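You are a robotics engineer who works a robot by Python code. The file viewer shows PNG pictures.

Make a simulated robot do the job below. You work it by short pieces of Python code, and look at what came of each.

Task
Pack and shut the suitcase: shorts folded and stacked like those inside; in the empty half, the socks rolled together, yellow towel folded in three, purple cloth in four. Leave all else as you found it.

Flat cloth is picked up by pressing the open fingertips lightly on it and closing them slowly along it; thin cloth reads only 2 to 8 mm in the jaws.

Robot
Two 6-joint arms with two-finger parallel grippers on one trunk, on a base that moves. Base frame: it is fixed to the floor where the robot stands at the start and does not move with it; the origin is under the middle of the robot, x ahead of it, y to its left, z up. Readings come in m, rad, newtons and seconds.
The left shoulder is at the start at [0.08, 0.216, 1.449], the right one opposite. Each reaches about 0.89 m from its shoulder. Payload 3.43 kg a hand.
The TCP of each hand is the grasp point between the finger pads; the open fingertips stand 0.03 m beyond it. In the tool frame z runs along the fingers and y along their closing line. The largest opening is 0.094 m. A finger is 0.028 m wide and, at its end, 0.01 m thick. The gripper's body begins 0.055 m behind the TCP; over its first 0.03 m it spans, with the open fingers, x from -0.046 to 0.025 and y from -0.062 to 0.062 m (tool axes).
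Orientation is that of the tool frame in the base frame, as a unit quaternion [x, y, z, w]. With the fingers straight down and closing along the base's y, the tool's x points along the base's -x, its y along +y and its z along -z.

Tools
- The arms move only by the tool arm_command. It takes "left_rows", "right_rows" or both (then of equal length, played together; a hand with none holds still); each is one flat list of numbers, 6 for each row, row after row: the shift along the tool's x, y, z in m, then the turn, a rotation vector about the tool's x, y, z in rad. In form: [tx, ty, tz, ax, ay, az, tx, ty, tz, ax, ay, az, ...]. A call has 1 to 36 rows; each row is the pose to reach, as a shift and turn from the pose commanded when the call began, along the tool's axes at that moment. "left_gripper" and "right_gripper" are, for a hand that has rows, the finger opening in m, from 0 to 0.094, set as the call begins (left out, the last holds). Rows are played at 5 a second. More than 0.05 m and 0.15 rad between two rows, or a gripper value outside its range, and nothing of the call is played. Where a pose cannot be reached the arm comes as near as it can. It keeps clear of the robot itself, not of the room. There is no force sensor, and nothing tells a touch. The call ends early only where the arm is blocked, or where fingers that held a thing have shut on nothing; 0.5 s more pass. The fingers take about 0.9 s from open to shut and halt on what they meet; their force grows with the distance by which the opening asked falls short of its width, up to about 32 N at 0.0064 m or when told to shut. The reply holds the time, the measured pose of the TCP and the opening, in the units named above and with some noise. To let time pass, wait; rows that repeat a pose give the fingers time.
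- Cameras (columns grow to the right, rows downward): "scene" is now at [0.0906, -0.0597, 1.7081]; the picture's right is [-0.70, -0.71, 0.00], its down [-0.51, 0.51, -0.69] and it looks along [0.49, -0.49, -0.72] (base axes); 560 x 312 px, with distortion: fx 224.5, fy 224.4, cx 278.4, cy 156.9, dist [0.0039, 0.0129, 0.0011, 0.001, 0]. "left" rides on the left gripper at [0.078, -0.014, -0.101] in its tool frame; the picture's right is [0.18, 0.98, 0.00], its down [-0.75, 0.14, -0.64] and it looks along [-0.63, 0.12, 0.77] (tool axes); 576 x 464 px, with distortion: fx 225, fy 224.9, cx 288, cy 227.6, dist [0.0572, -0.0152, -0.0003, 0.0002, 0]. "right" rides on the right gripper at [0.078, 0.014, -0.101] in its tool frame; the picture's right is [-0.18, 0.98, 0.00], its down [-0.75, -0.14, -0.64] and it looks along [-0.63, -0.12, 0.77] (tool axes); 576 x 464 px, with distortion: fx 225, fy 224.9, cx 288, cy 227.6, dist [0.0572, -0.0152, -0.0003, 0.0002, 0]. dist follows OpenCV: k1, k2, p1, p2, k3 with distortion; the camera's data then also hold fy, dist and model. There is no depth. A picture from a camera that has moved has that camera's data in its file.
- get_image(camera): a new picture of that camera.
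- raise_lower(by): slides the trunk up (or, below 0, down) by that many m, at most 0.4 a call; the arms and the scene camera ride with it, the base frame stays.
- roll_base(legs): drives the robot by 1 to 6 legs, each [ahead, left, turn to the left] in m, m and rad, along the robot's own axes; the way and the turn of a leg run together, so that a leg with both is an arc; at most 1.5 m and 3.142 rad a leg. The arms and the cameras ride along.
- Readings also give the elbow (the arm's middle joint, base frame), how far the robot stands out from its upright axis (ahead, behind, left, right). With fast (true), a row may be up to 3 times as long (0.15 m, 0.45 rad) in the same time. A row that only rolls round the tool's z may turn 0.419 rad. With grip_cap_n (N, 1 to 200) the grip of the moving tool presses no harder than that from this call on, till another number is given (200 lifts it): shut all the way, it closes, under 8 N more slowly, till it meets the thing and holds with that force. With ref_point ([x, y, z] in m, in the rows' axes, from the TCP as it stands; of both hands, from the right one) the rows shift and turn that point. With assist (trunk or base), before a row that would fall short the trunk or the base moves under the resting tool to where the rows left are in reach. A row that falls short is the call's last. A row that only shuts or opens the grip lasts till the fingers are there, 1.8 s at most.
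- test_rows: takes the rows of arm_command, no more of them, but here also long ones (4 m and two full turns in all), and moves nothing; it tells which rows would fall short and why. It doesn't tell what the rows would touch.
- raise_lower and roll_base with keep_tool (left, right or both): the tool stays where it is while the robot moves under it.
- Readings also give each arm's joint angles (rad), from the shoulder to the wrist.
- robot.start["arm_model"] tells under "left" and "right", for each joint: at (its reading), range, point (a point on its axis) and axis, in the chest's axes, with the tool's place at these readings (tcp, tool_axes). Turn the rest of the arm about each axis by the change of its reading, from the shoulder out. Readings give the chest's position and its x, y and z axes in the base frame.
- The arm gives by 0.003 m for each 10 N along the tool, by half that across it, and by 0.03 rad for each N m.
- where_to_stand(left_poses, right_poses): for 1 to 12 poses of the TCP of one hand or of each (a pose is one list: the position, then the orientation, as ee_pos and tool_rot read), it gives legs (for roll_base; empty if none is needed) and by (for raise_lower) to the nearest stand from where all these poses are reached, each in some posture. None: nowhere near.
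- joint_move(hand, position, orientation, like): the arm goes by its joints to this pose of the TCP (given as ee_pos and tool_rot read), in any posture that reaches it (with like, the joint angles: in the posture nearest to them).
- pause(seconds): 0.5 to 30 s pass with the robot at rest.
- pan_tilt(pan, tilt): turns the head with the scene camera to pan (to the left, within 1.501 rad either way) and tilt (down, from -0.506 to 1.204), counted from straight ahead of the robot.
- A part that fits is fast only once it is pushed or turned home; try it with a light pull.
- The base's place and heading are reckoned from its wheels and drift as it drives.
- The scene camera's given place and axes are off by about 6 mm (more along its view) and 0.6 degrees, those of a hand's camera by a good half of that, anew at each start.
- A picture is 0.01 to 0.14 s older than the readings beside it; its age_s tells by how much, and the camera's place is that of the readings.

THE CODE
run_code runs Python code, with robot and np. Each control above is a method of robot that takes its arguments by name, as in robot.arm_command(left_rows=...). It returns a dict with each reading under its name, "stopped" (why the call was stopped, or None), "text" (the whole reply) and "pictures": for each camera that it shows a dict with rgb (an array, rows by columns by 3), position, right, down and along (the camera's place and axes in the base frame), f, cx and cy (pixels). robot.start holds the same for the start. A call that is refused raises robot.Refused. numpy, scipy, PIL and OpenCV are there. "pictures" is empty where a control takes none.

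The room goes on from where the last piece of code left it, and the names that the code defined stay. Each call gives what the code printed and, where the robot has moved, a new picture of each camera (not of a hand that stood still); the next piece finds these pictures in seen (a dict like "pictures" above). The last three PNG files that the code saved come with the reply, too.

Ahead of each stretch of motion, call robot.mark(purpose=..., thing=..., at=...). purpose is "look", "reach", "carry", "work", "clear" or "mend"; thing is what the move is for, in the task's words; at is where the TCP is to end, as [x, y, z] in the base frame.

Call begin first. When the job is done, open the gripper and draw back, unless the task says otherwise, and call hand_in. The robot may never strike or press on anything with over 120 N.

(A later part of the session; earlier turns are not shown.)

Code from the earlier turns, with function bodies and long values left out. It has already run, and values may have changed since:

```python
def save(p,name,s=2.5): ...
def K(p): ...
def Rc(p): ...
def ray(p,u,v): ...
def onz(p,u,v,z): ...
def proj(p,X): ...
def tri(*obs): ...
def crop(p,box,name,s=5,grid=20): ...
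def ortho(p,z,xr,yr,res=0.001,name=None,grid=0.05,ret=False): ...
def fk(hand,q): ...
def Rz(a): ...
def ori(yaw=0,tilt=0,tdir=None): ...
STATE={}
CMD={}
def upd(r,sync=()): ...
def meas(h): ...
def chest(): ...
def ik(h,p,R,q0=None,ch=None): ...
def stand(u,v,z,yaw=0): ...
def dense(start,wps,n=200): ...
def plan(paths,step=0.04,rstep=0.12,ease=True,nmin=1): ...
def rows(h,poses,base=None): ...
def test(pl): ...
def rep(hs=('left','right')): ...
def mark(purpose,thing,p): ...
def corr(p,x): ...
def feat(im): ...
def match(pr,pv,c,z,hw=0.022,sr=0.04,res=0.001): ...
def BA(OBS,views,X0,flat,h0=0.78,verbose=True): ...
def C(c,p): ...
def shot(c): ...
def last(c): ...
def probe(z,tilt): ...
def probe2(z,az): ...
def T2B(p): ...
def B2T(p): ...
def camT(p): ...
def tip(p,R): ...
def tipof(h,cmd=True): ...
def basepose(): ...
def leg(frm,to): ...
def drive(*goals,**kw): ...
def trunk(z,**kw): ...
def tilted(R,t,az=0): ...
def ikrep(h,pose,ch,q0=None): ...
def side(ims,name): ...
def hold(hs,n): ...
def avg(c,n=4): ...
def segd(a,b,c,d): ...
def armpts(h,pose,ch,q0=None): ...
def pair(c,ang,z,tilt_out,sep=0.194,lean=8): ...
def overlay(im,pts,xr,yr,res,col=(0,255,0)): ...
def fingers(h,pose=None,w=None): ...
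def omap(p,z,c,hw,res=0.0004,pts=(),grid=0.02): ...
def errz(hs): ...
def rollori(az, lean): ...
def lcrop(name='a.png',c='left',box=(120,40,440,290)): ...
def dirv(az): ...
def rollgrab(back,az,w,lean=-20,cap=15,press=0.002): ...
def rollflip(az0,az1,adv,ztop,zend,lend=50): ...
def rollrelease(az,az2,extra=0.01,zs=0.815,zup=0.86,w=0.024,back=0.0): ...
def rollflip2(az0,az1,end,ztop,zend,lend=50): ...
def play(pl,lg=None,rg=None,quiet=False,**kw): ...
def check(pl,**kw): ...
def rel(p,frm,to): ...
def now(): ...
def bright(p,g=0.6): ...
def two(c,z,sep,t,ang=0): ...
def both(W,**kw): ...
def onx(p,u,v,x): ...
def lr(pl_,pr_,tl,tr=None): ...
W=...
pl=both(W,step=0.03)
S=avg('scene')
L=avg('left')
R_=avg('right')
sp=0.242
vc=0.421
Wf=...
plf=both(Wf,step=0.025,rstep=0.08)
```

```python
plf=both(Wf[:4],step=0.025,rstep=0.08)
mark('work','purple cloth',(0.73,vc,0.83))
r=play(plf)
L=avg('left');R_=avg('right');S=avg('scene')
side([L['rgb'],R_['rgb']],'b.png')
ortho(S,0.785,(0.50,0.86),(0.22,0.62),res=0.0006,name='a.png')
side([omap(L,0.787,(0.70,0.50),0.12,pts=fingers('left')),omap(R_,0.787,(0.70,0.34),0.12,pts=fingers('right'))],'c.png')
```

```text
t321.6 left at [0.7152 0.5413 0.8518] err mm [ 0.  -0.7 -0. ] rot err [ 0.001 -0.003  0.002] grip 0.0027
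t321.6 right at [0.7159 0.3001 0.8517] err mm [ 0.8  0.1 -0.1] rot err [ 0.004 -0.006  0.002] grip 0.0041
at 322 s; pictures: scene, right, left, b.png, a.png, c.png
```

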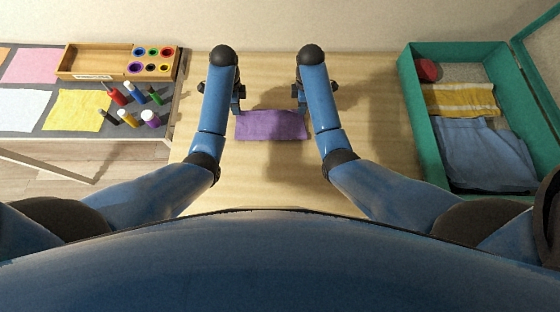

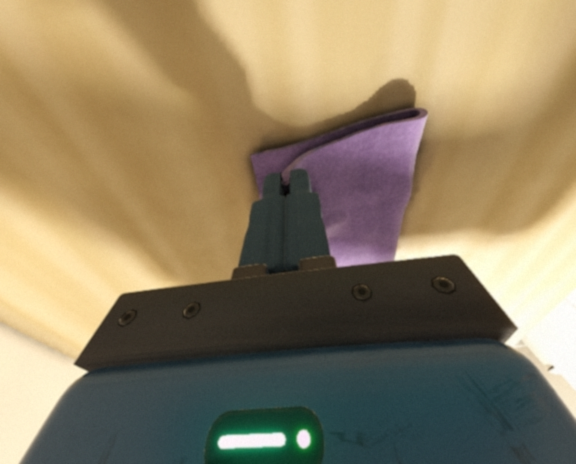

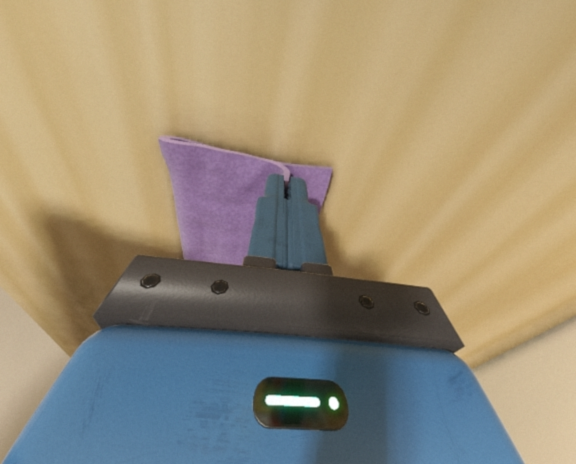

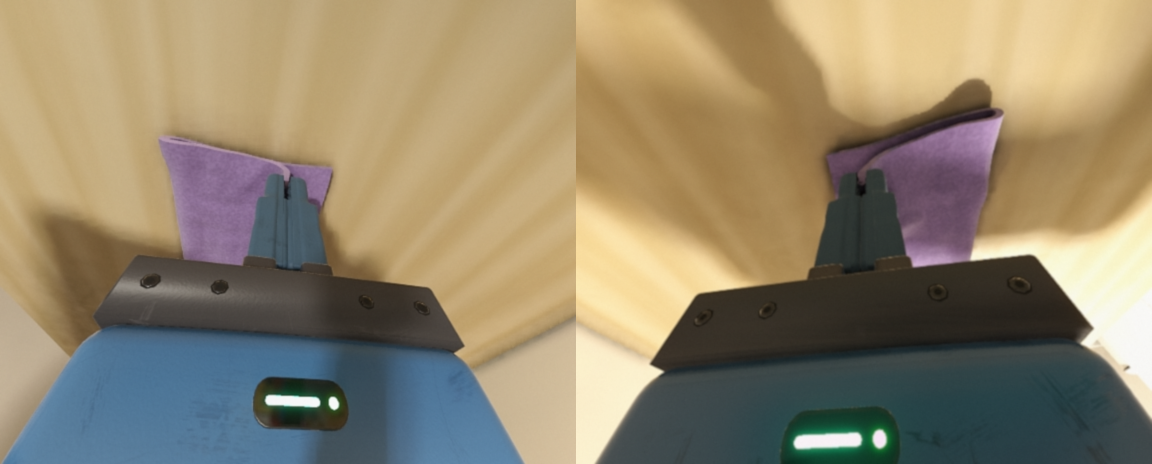

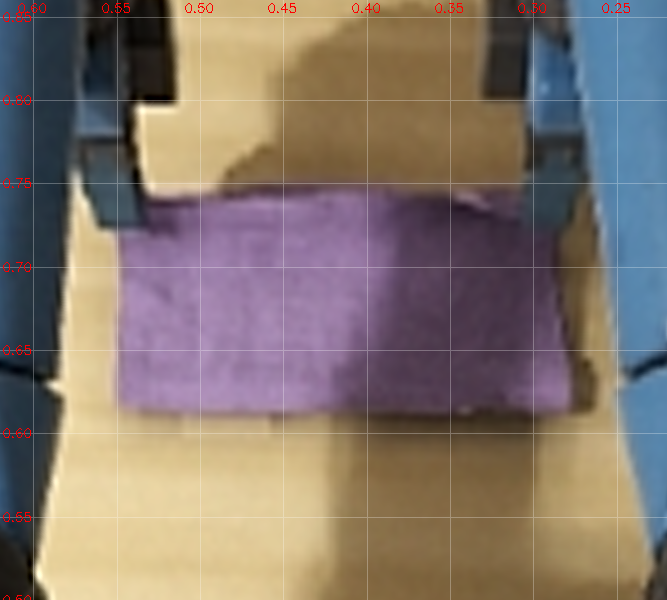

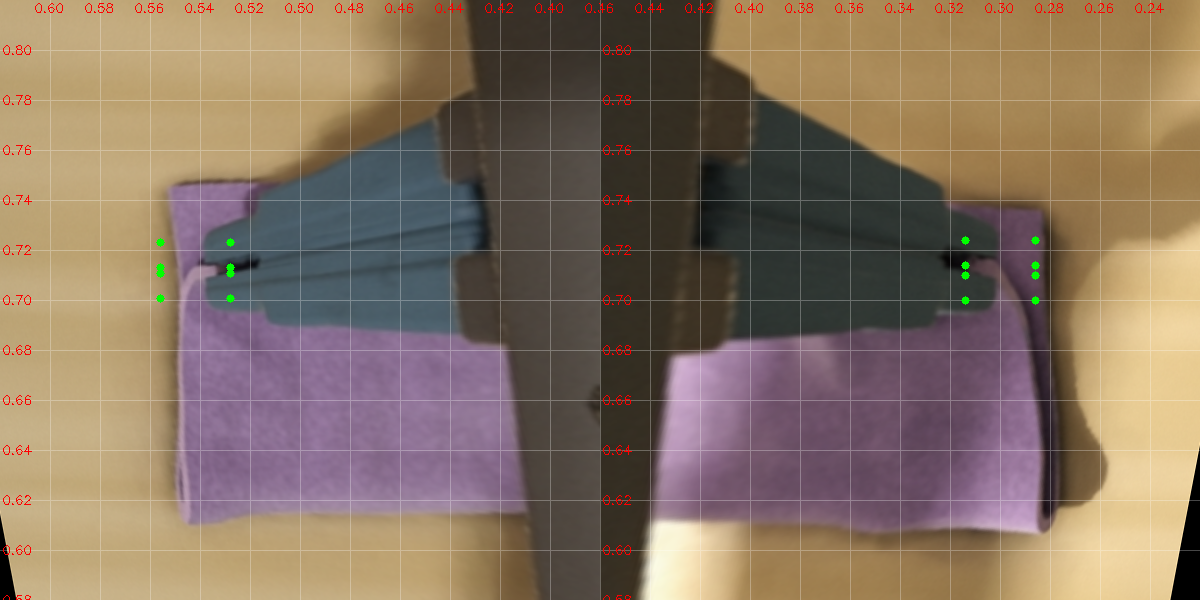

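```python
def lr2(pl_,pr_,t): return lr(pl_,pr_,t)
W=[lr((0.722,0.544,0.808),(0.714,0.299,0.808),-11),lr((0.727,0.545,0.799),(0.716,0.298,0.799),-14)]
pl=both(W,step=0.014,rstep=0.06)
if check(pl):
    r=play(pl)
    W=[lr((0.738,0.545,0.801),(0.727,0.298,0.801),-13),lr((0.757,0.545,0.803),(0.748,0.298,0.803),-10),lr((0.762,0.548,0.825),(0.753,0.295,0.825),-4),lr((0.73,0.552,0.86),(0.72,0.285,0.86),5)]
    pl=both(W,step=0.018,rstep=0.08)
    pl={h:[CMD[h]]*2+pl[h] for h in pl}
    if check(pl):
        mark('clear','purple cloth',(0.725,0.42,0.89))
        r=play(pl,lg=0.028,rg=0.028)
        L=avg('left');R_=avg('right');S=avg('scene')
        side([L['rgb'],R_['rgb']],'b.png')
        ortho(S,0.789,(0.50,0.86),(0.22,0.62),res=0.0006,name='a.png')
        side([omap(L,0.789,(0.70,0.50),0.12),omap(R_,0.789,(0.70,0.34),0.12)],'c.png')
```

```text
left n 4 ikerr 0.0000 jump 0.11 elbow zmin 1.003 q end [-0.12  0.58  1.11  0.04 -1.93 -1.42] min [-0.14  0.47  1.11  0.02 -1.97 -1.42] max [-0.12  0.58  1.37  0.04 -1.93 -1.41] elbow [0.47 0.59 1.03]
right n 4 ikerr 0.0000 jump 0.09 elbow zmin 1.009 q end [-0.21  0.58  1.1   0.05 -1.92 -1.36] min [-0.23  0.49  1.1   0.03 -1.95 -1.36] max [-0.21  0.58  1.32  0.05 -1.92 -1.35] elbow [0.46 0.24 1.03]
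t323.0 left at [0.7335 0.5442 0.828 ] err mm [-0.7 -0.8 -0.1] rot err [-0.004 -0.005 -0.002] grip 0.0027
t323.0 right at [0.7235 0.2977 0.8276] err mm [ 0.2 -0.3 -0.5] rot err [-0.    -0.     0.003] grip 0.0041
left n 10 ikerr 0.0000 jump 0.13 elbow zmin 0.989 q end [-0.13  0.39  1.63 -0.01 -1.94 -1.43] min [-0.13  0.39  1.04 -0.01 -1.94 -1.43] max [-0.12  0.63  1.63  0.04 -1.85 -1.42] elbow [0.41 0.6  0.99]
right n 10 ikerr 0.0000 jump 0.13 elbow zmin 0.990 q end [-0.22  0.39  1.63 -0.02 -1.93 -1.38] min [-0.22  0.39  1.02 -0.02 -1.93 -1.38] max [-0.21  0.64  1.63  0.05 -1.84 -1.36] elbow [0.4  0.22 0.99]
t326.1 left at [0.7275 0.5509 0.8891] err mm [ 0.1 -1.1 -0.8] rot err [-0.001  0.004  0.001] grip 0.0277
t326.1 right at [0.7181 0.2848 0.8898] err mm [ 0.7 -0.2 -0.1] rot err [-0.    -0.001  0.001] grip 0.0281
at 326 s; pictures: scene, right, left, b.png, a.png, c.png
```

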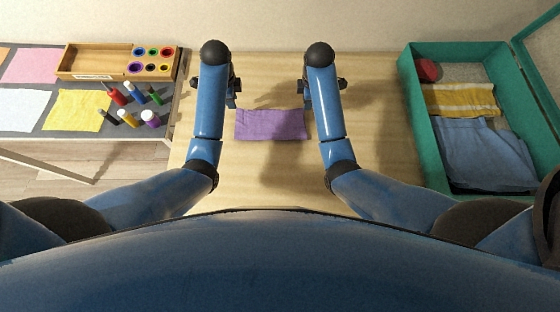

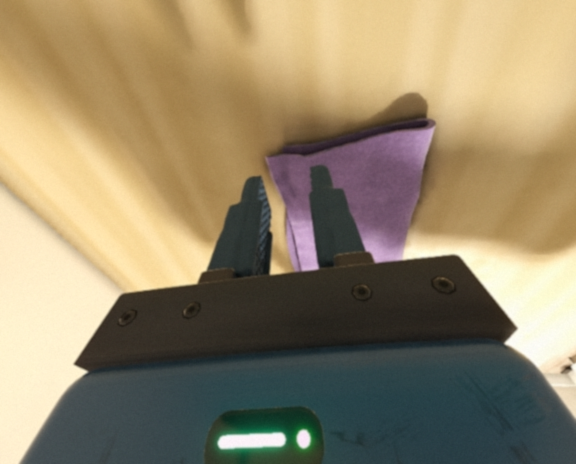

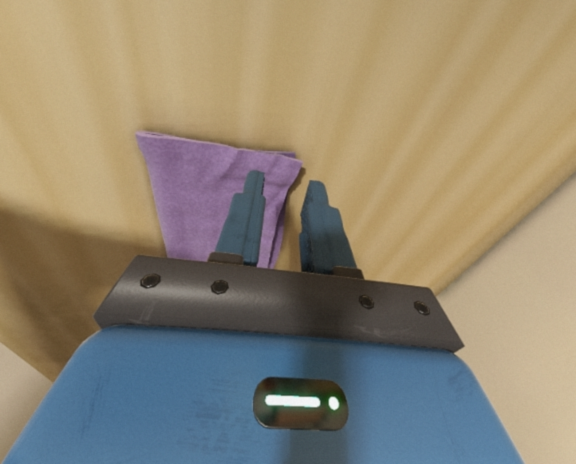

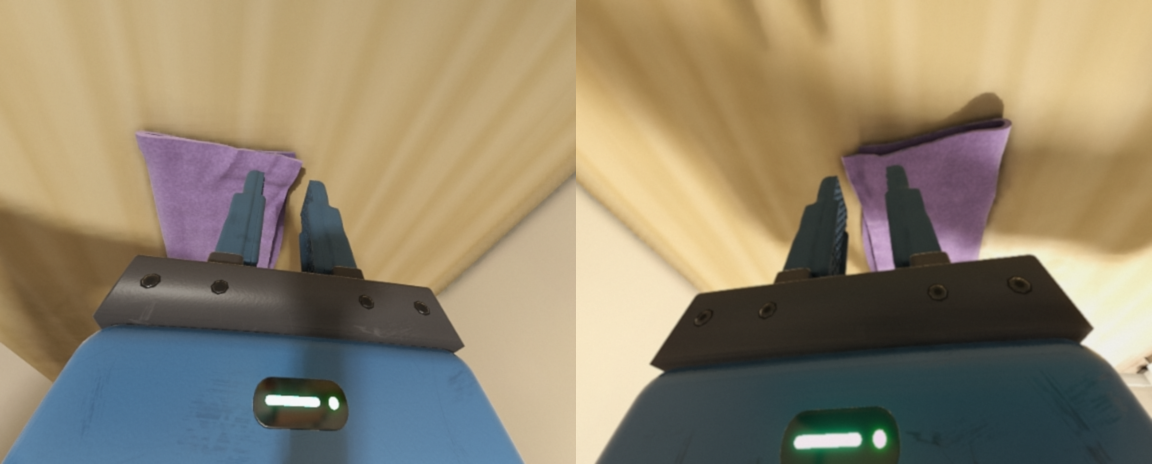

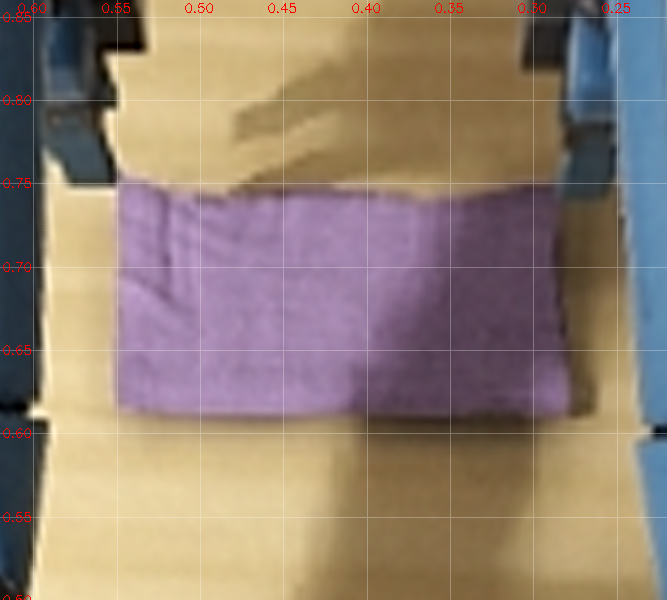

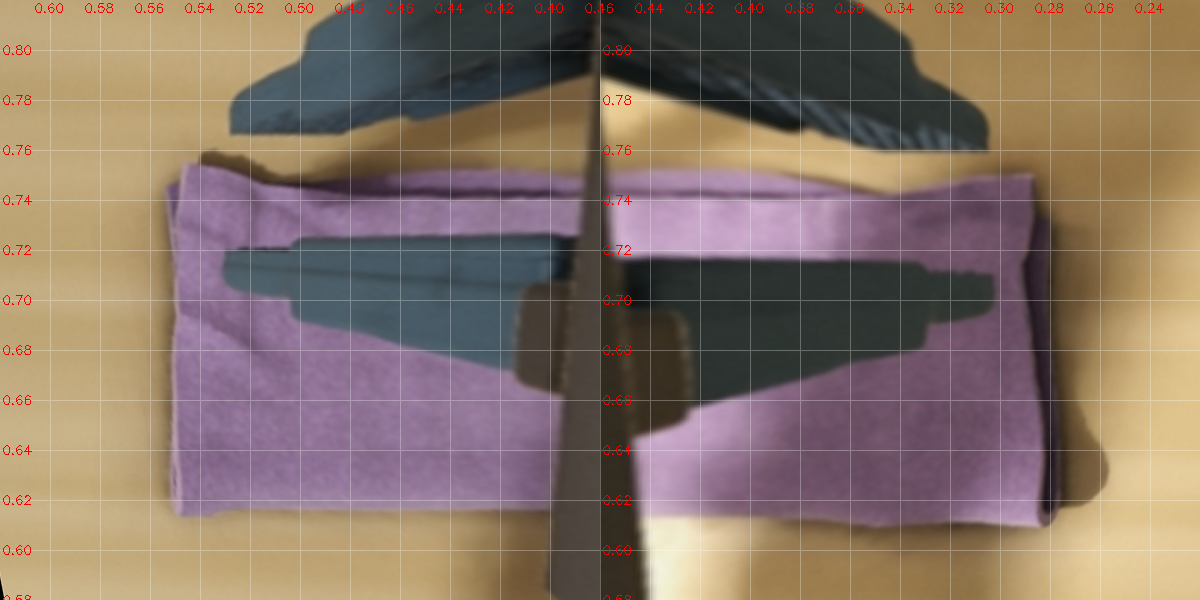

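```python
RL=tilted(ori(0),5,-90)
W=[(tip((0.705,0.543,0.845),tilted(ori(-45),4,-40)),tip((0.68,0.20,0.862),tilted(ori(90),8,0))),
   (tip((0.689,0.536,0.812),RL),tip((0.635,0.11,0.86),tilted(ori(90),12,0))),
   (tip((0.688,0.5355,0.7828),RL),tip((0.63,0.10,0.86),tilted(ori(90),12,0)))]
pl=both(W,step=0.022,rstep=0.14)
if check(pl):
    mark('reach','purple cloth',(0.688,0.538,0.813))
    r=play(pl,lg=0.04,rg=0.045)
    L=avg('left');print(errz(['left']))
    crop(L,(150,20,430,290),'a.png',3)
    side([omap(L,0.787,(0.68,0.52),0.09,res=0.0003,pts=fingers('left'))],'c.png')
```

```text
left n 14 ikerr 0.0000 jump 0.14 elbow zmin 0.972 q end [-0.13  0.28  1.55  0.09 -1.82  0.17] min [-0.13  0.28  1.55 -0.01 -1.95 -1.35] max [-0.13  0.38  1.67  0.09 -1.82  0.17] elbow [0.37 0.6  0.97]
right n 14 ikerr 0.0000 jump 0.05 elbow zmin 0.952 q end [ 0.24  0.09  2.04  0.06 -1.93 -1.8 ] min [-0.2   0.09  1.65 -0.02 -1.96 -1.8 ] max [ 0.24  0.38  2.04  0.06 -1.93 -1.39] elbow [0.3  0.17 0.95]
t329.5 left at [0.6876 0.5373 0.8142] err mm [-0.4 -0.8  1.5] rot err [-0.003 -0.002  0.005] grip 0.0398
t329.5 right at [0.6237 0.1002 0.8888] err mm [-0.1  0.2 -0.5] rot err [0.004 0.    0.003] grip 0.0451
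[np.float64(0.0015141590572474994)]
at 329 s; pictures: scene, right, left, a.png, c.png
```

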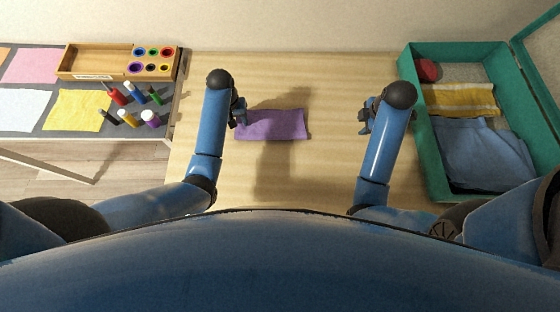

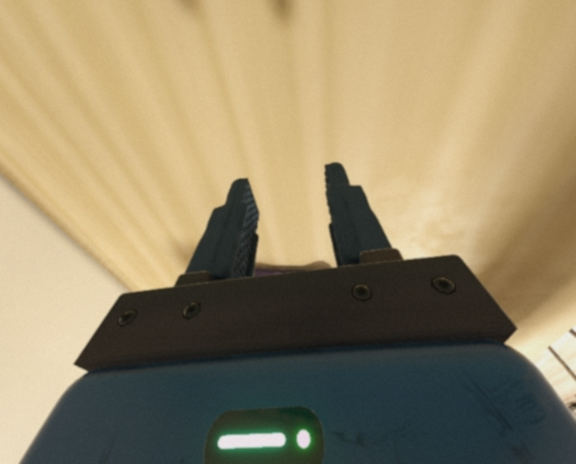

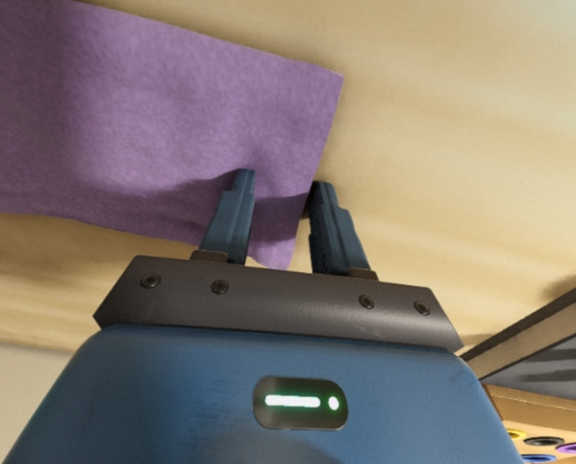

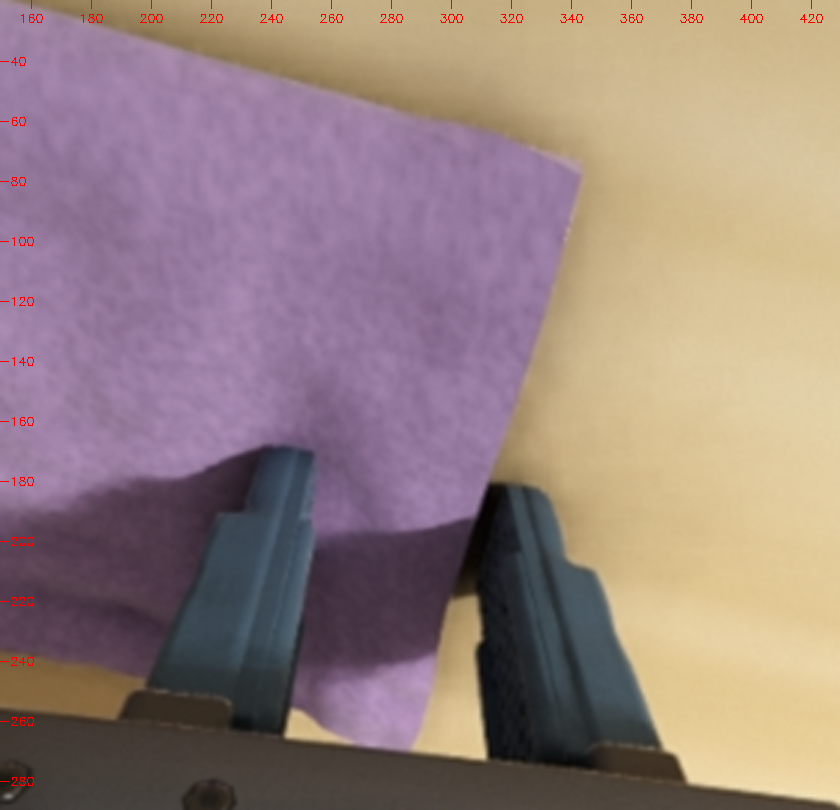

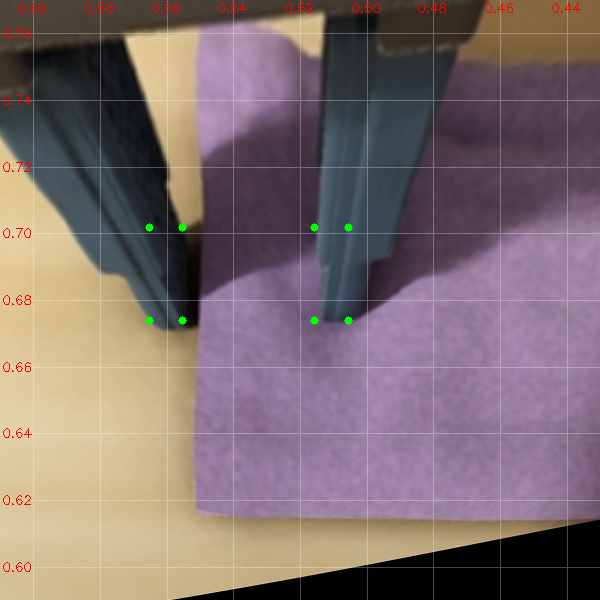

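```python
r=play(hold(['left'],1),lg=0,grip_cap_n=28)
L=avg('left');S=avg('scene')
crop(L,(150,20,430,290),'a.png',3)
ortho(S,0.789,(0.50,0.86),(0.22,0.62),res=0.0006,name='b.png')
```

```text
t331.1 left at [0.6882 0.5359 0.8155] err mm [ 0.2 -2.3  2.8] rot err [-0.007 -0.002  0.003] grip 0.0104
at 331 s; pictures: scene, left, a.png, b.png
```

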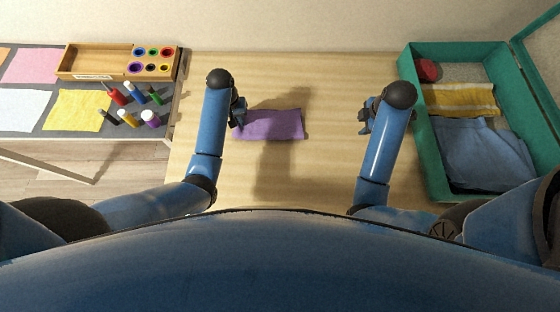

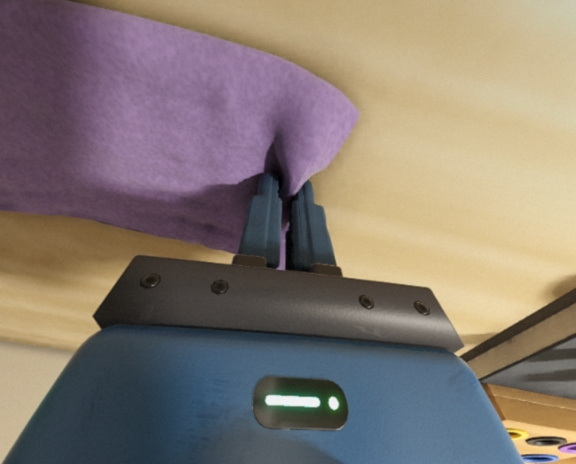

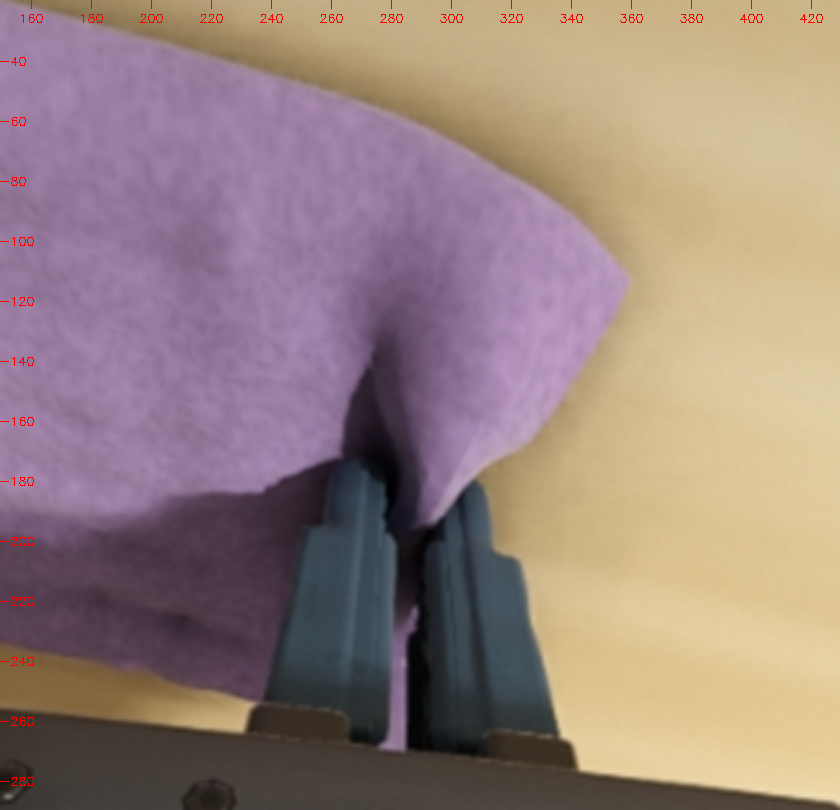

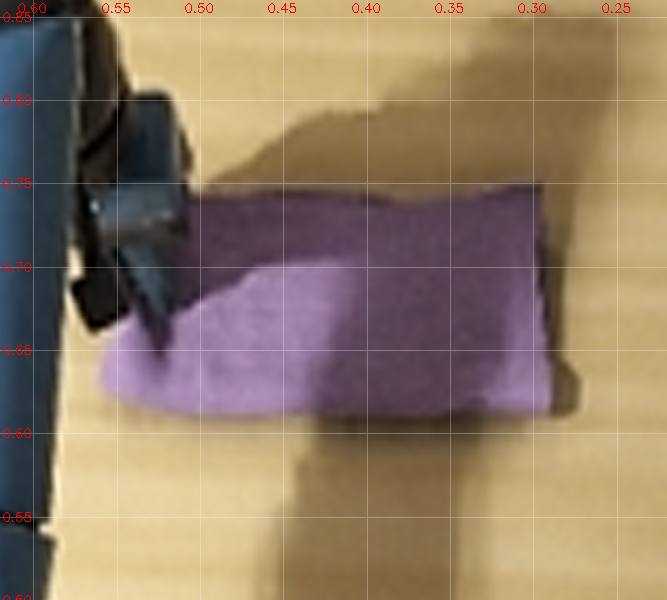

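```python
def LL(v,z,t,u=0.688): return tip((u,v,z),tilted(tilted(ori(0),t,90),UT,0))
UT=0
def LLu(v,z,t,ut,u=0.688): return tip((u,v,z),tilted(tilted(ori(0),t,90),ut,0))
W=[LLu(0.522,0.822,-3,2),LLu(0.478,0.868,3,6),LLu(0.422,0.886,9,6),LLu(0.368,0.866,14,3),LLu(0.333,0.83,17,0)]
pl=plan({'left':W},step=0.022,rstep=0.08)
if check(pl):
    mark('work','purple cloth',(0.688,0.31,0.83))
    r=play(pl)
    L=avg('left');S=avg('scene');R_=avg('right')
    crop(L,(150,20,470,290),'a.png',3)
    ortho(S,0.792,(0.50,0.86),(0.22,0.62),res=0.0006,name='b.png')
    side([omap(L,0.792,(0.68,0.36),0.11,res=0.0003,pts=fingers('left'))],'c.png')
```

```text
left n 15 ikerr 0.0098 jump 0.12 elbow zmin 0.973 q end [-0.66  0.67  1.04 -0.24 -1.89  0.62] min [-0.66  0.28  1.04 -0.25 -2.01  0.18] max [-0.14  0.67  1.73  0.08 -1.84  0.62] elbow [0.44 0.46 1.05]
left hand would fall short: row 7, 8, 9, 10 (row 7: joint 5 at its end (1 is at the shoulder); short by 0.008 m and 0.017 rad; another posture of the arm reaches the last pose; with assist the robot looks for a place from which the rows are in reach)
at 331 s; pictures: scene
```

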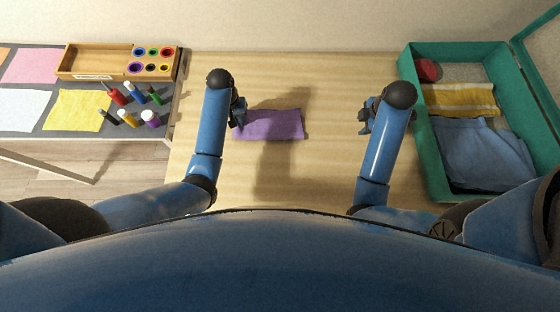

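```python
W=[LLu(0.522,0.822,-3,3),LLu(0.478,0.866,2,11),LLu(0.422,0.884,7,13),LLu(0.368,0.864,13,9),LLu(0.333,0.83,17,2)]
pl=plan({'left':W},step=0.022,rstep=0.08)
if check(pl):
    mark('work','purple cloth',(0.688,0.31,0.83))
    r=play(pl)
    L=avg('left');S=avg('scene');R_=avg('right')
    crop(L,(150,20,470,290),'a.png',3)
    ortho(S,0.792,(0.50,0.86),(0.22,0.62),res=0.0006,name='b.png')
    side([omap(L,0.792,(0.68,0.36),0.11,res=0.0003,pts=fingers('left'))],'c.png')
```

```text
left n 14 ikerr 0.0000 jump 0.15 elbow zmin 0.972 q end [-0.66  0.64  1.08 -0.26 -1.88  0.63] min [-0.66  0.28  1.08 -0.29 -1.96  0.18] max [-0.14  0.64  1.8   0.08 -1.84  0.63] elbow [0.43 0.47 1.04]
t334.4 left at [0.6858 0.3234 0.8587] err mm [-1.2 -0.8  0. ] rot err [-0.002 -0.003 -0.003] grip 0.0099
at 334 s; pictures: scene, left, a.png, b.png, c.png
```

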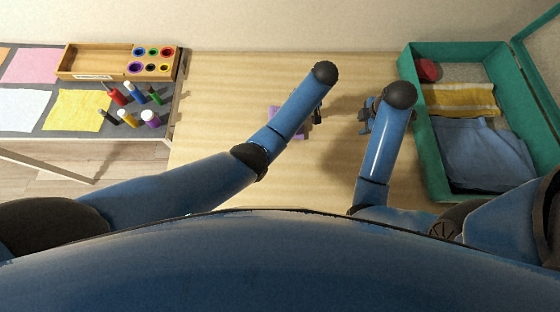

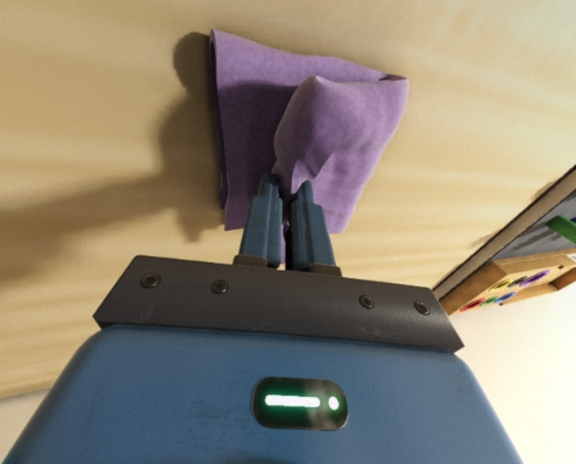

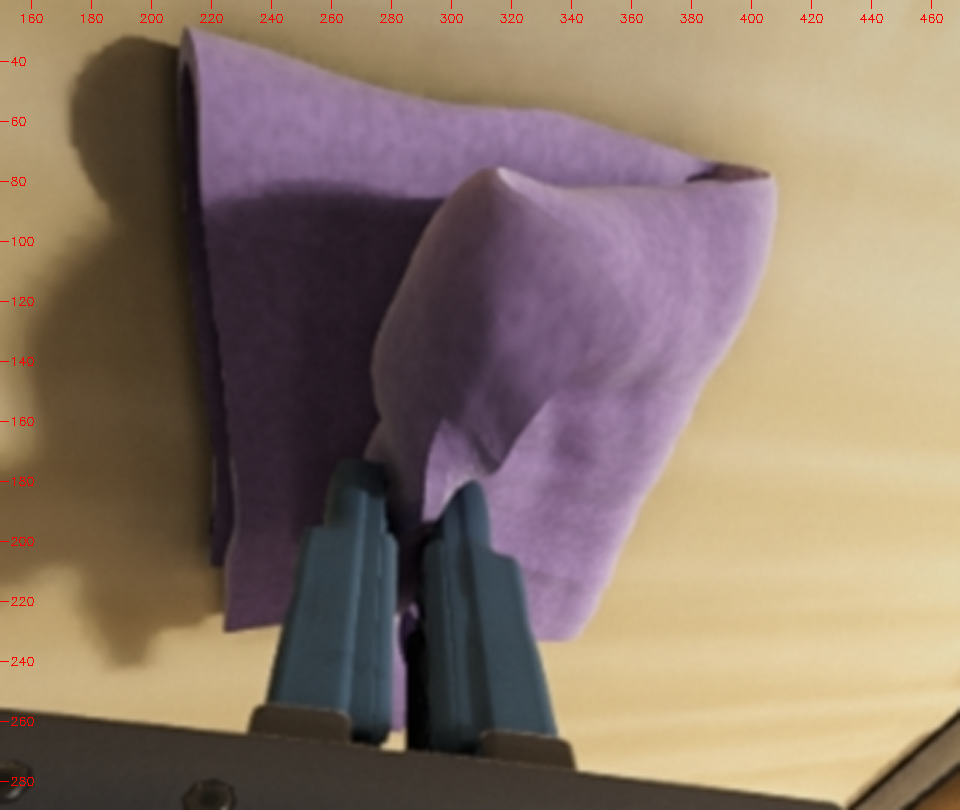

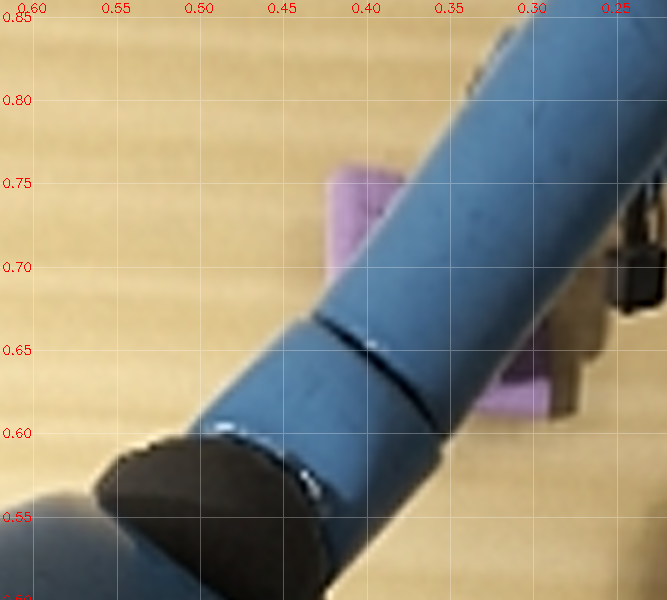

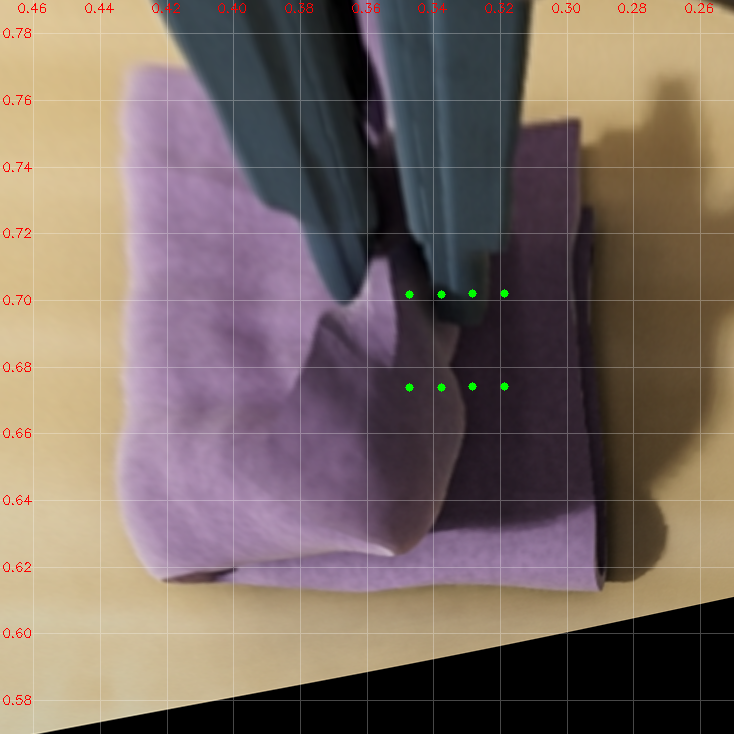

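```python
W=[LLu(0.324,0.814,19,0,0.686),LLu(0.319,0.803,20,0,0.685)]
pl=plan({'left':W},step=0.014,rstep=0.06)
if check(pl):
    r=play(pl)
    La=avg('left');crop(La,(150,20,470,290),'a.png',3)
    W=[LLu(0.305,0.805,17,0,0.685),LLu(0.285,0.806,12,0,0.685),LLu(0.28,0.83,8,4,0.685),LLu(0.33,0.875,3,12,0.69)]
    pl=plan({'left':W},step=0.018,rstep=0.08)
    pl={h:[CMD[h]]*2+pl[h] for h in pl}
    if check(pl):
        mark('clear','purple cloth',(0.685,0.33,0.905))
        r=play(pl,lg=0.034)
        L=avg('left')
        crop(L,(150,20,470,290),'b.png',3)
        side([omap(L,0.797,(0.68,0.36),0.11,res=0.0003)],'c.png')
```

```text
left n 4 ikerr 0.0000 jump 0.10 elbow zmin 1.047 q end [-0.69  0.73  0.83 -0.27 -1.78  0.68] min [-0.69  0.66  0.83 -0.27 -1.86  0.64] max [-0.67  0.73  1.03 -0.26 -1.78  0.68] elbow [0.44 0.45 1.06]
t335.4 left at [0.6847 0.3072 0.8315] err mm [-0.3 -1.5  0.3] rot err [-0.004  0.004 -0.004] grip 0.0099
left n 11 ikerr 0.0000 jump 0.14 elbow zmin 1.005 q end [-0.63  0.48  1.53 -0.18 -1.86  0.59] min [-0.7   0.48  0.83 -0.27 -1.86  0.59] max [-0.63  0.74  1.53 -0.15 -1.74  0.7 ] elbow [0.4 0.5 1. ]
t338.5 left at [0.6832 0.3275 0.9044] err mm [-0.6 -0.9  0.1] rot err [-0.004 -0.001 -0.   ] grip 0.0338
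at 339 s; pictures: scene, left, a.png, b.png, c.png
```

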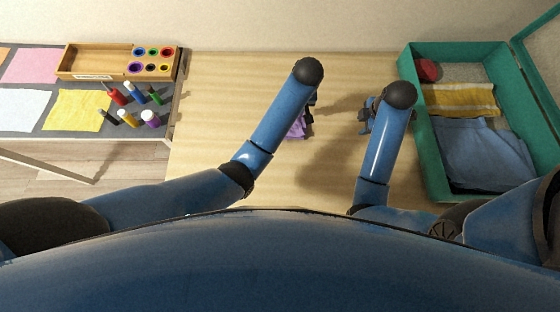

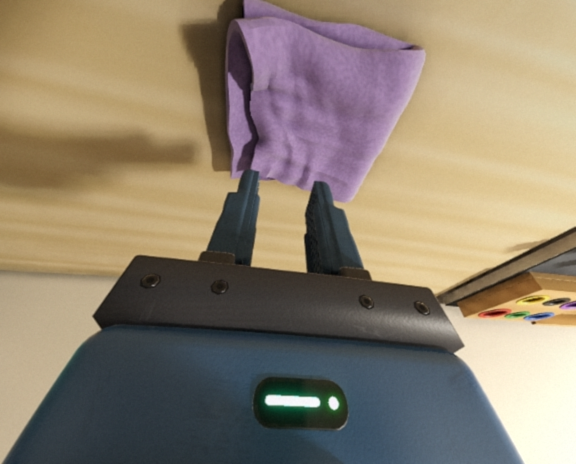

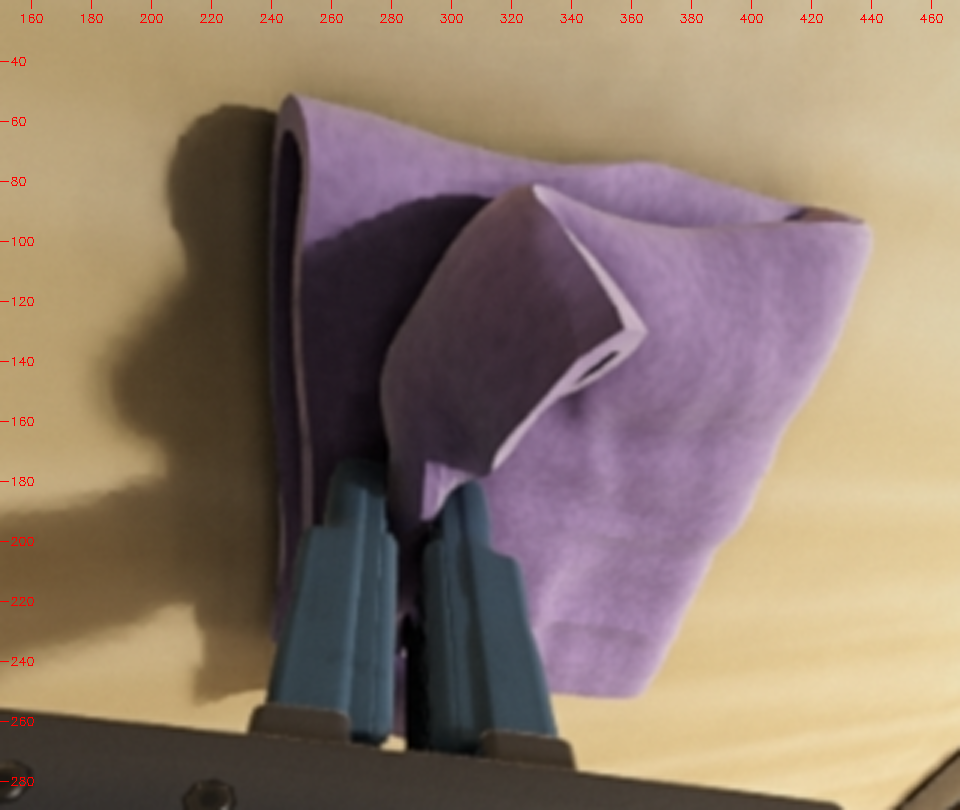

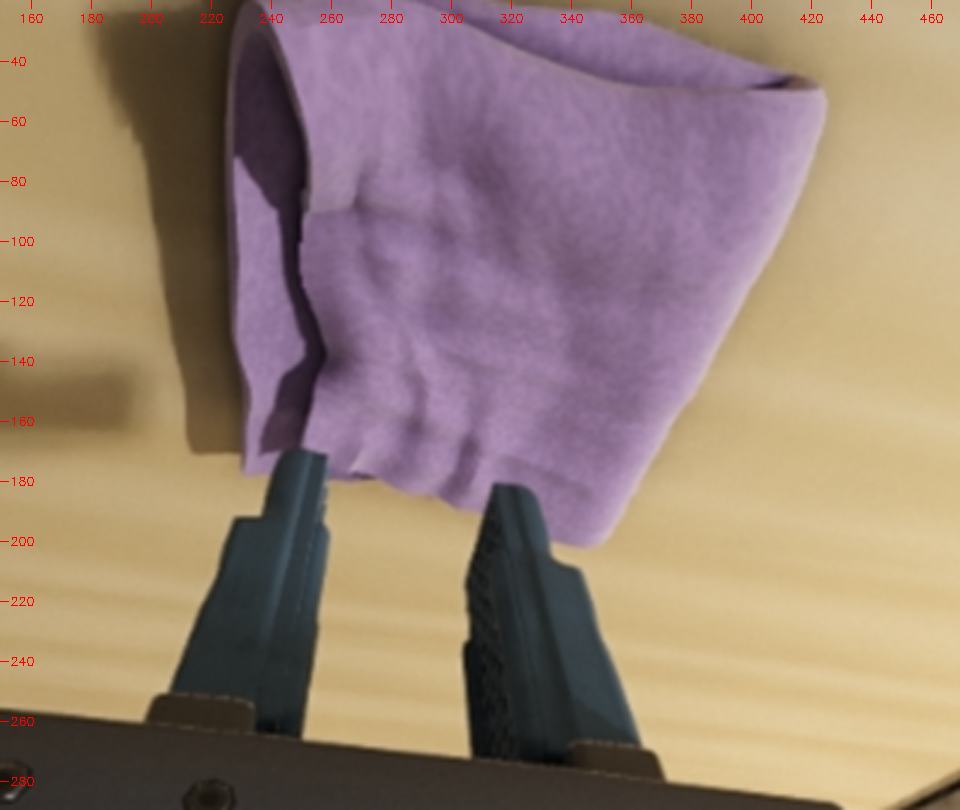

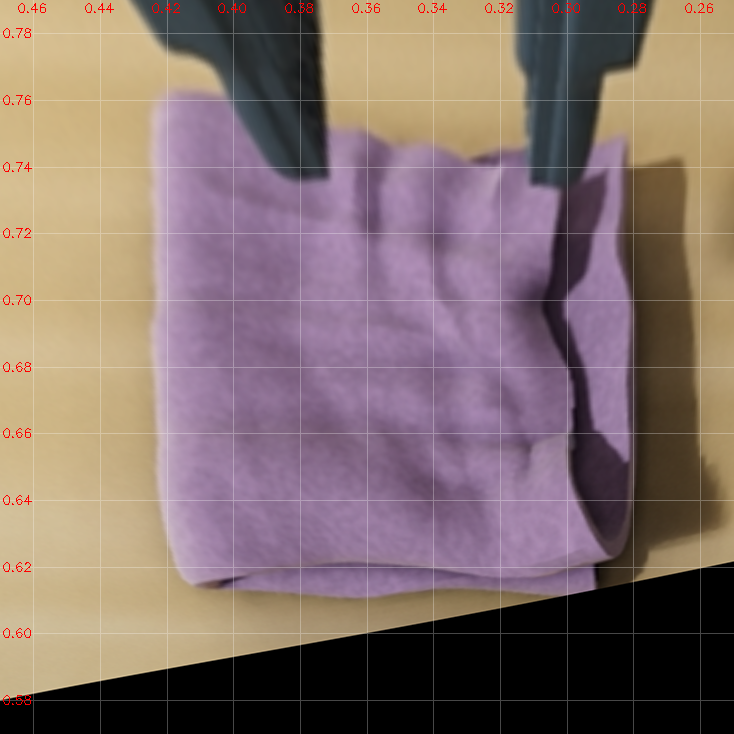

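```python
RP=tilted(ori(90),10,0)
W=[(tip((0.67,0.44,0.915),tilted(ori(-15),18,0)),tip((0.63,0.13,0.862),tilted(ori(90),12,0))),
   (tip((0.63,0.58,0.93),tilted(ori(-40),24,0)),tip((0.631,0.26,0.86),tilted(ori(90),11,0))),
   (tip((0.60,0.65,0.93),tilted(ori(-55),28,0)),tip((0.632,0.352,0.845),RP))]
pl=both(W,step=0.035,rstep=0.14)
if check(pl):
    mark('reach','purple cloth',(0.627,0.355,0.815))
    r=play(pl,lg=0.04,rg=0.05)
    R_=avg('right');S=avg('scene')
    crop(R_,(120,60,420,290),'a.png',3)
    side([omap(R_,0.797,(0.68,0.36),0.11,res=0.0003,pts=fingers('right'))],'c.png')
```

```text
left n 12 ikerr 0.0000 jump 0.17 elbow zmin 0.946 q end [ 0.13 -0.12  2.45  0.06 -1.84 -1.05] min [-0.61 -0.12  1.61 -0.18 -1.97 -1.05] max [ 0.13  0.44  2.45  0.06 -1.84  0.52] elbow [0.24 0.62 0.95]
right n 12 ikerr 0.0000 jump 0.10 elbow zmin 0.951 q end [-0.44  0.16  1.9  -0.08 -1.9  -1.18] min [-0.44  0.07  1.9  -0.08 -1.94 -1.8 ] max [ 0.23  0.16  2.07  0.06 -1.9  -1.18] elbow [0.32 0.23 0.96]
t341.5 left at [0.586  0.649  0.9559] err mm [ 0.1 -1.  -0.6] rot err [ 0.001  0.001 -0.002] grip 0.0399
t341.5 right at [0.6276 0.3517 0.8741] err mm [ 0.8 -0.3 -0.4] rot err [-0.002  0.003 -0.002] grip 0.05
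at 341 s; pictures: scene, right, left, a.png, c.png
```

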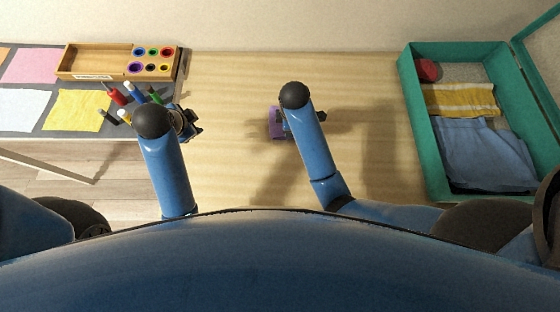

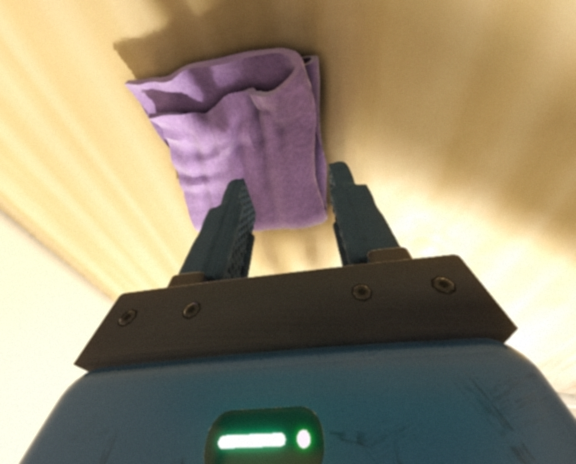

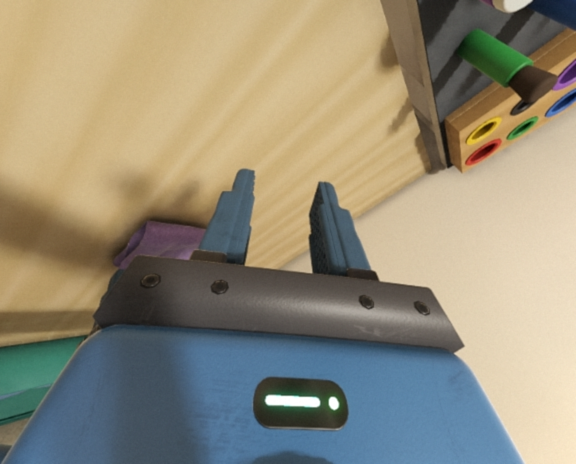

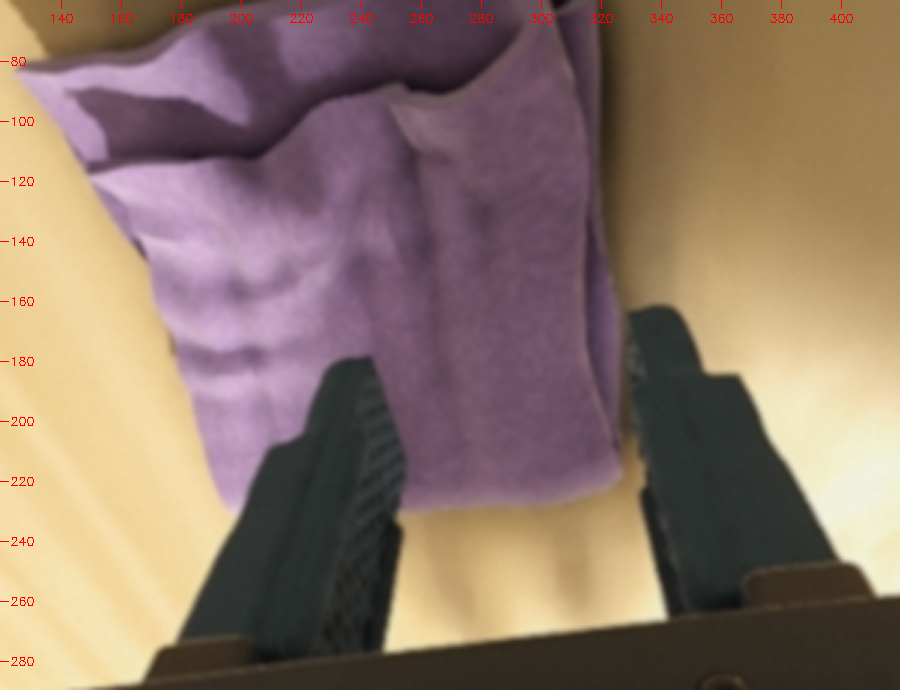

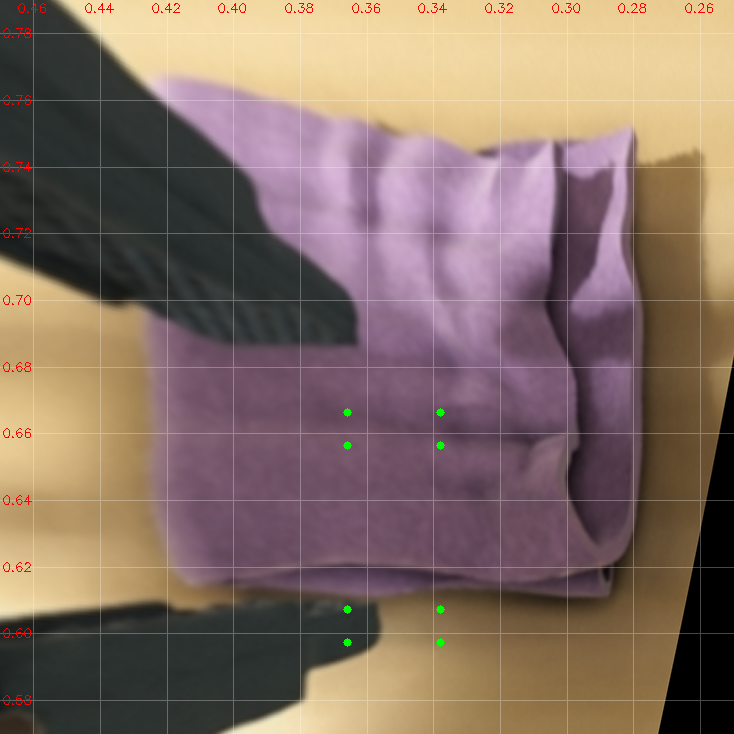

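```python
pl=plan({'right':[tip((0.631,0.349,0.81),RP),tip((0.631,0.349,0.786),RP)]},step=0.018)
if check(pl):
    r=play(pl)
    Ra=avg('right');crop(Ra,(120,60,420,290),'a.png',3)
    r=play(hold(['right'],1),rg=0,grip_cap_n=28)
    R_=avg('right');crop(R_,(120,60,420,290),'b.png',3)
for st in [(0.17,-0.21,1.31,0),(0.17,-0.21,1.275,0),(0.17,-0.21,1.31,-5)]:
    print(st)
    for p,t in [((0.70,-0.36,1.05),33),((0.955,-0.36,0.93),30),((0.955,-0.36,0.90),28),((0.87,-0.36,0.81),12)]:
        ikrep('right',tip(p,tilted(ori(90),t,0)),stand(*st),q0=list(STATE['right_joint angles']))
```

```text
right n 5 ikerr 0.0000 jump 0.05 elbow zmin 0.954 q end [-0.44  0.11  1.78 -0.07 -1.73 -1.17] min [-0.44  0.11  1.78 -0.07 -1.88 -1.18] max [-0.44  0.15  1.89 -0.07 -1.73 -1.17] elbow [0.3  0.22 0.95]
t342.9 right at [0.6264 0.3492 0.8168] err mm [0.6 0.2 1.3] rot err [-0.001 -0.004 -0.   ] grip 0.0502
t344.4 right at [0.6276 0.3495 0.8188] err mm [1.8 0.5 3.3] rot err [-0.001 -0.007 -0.004] grip 0.015
(0.17, -0.21, 1.31, 0)
right [ 0.68 -0.36  1.08] err 0.0189 [-0.2   0.28  2.34 -0.12 -2.01 -1.46] elbow [ 0.38 -0.4   0.97]
right [ 0.94 -0.36  0.96] err 0.0000 [-0.11  0.76  1.11 -0.06 -1.35 -1.46] elbow [ 0.53 -0.39  1.07]
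right [ 0.94 -0.36  0.93] err 0.0000 [-0.11  0.78  1.   -0.05 -1.29 -1.46] elbow [ 0.53 -0.39  1.08]
right [ 0.86 -0.36  0.84] err 0.0000 [-0.11  0.68  0.98 -0.02 -1.44 -1.46] elbow [ 0.5  -0.4   1.05]
(0.17, -0.21, 1.275, 0)
right [ 0.68 -0.36  1.08] err 0.0408 [-0.2   0.32  2.36 -0.13 -2.01 -1.47] elbow [ 0.39 -0.4   0.94]
right [ 0.94 -0.36  0.96] err 0.0000 [-0.11  0.79  1.17 -0.06 -1.44 -1.47] elbow [ 0.53 -0.39  1.05]
right [ 0.94 -0.36  0.93] err 0.0000 [-0.11  0.79  1.08 -0.05 -1.39 -1.46] elbow [ 0.53 -0.39  1.05]
right [ 0.86 -0.36  0.84] err 0.0000 [-0.11  0.68  1.08 -0.02 -1.55 -1.46] elbow [ 0.5  -0.4   1.02]
(0.17, -0.21, 1.31, -5)
right [ 0.68 -0.36  1.08] err 0.0135 [-0.29  0.33  2.27 -0.13 -2.01 -1.45] elbow [ 0.38 -0.4   0.98]
right [ 0.94 -0.36  0.96] err 0.0000 [-0.2   0.84  0.97 -0.06 -1.29 -1.45] elbow [ 0.52 -0.4   1.09]
right [ 0.94 -0.36  0.93] err 0.0000 [-0.2   0.86  0.85 -0.06 -1.22 -1.45] elbow [ 0.53 -0.4   1.1 ]
right [ 0.86 -0.36  0.84] err 0.0000 [-0.21  0.76  0.82 -0.03 -1.37 -1.45] elbow [ 0.51 -0.4   1.07]
at 344 s; pictures: scene, right, a.png, b.png
```

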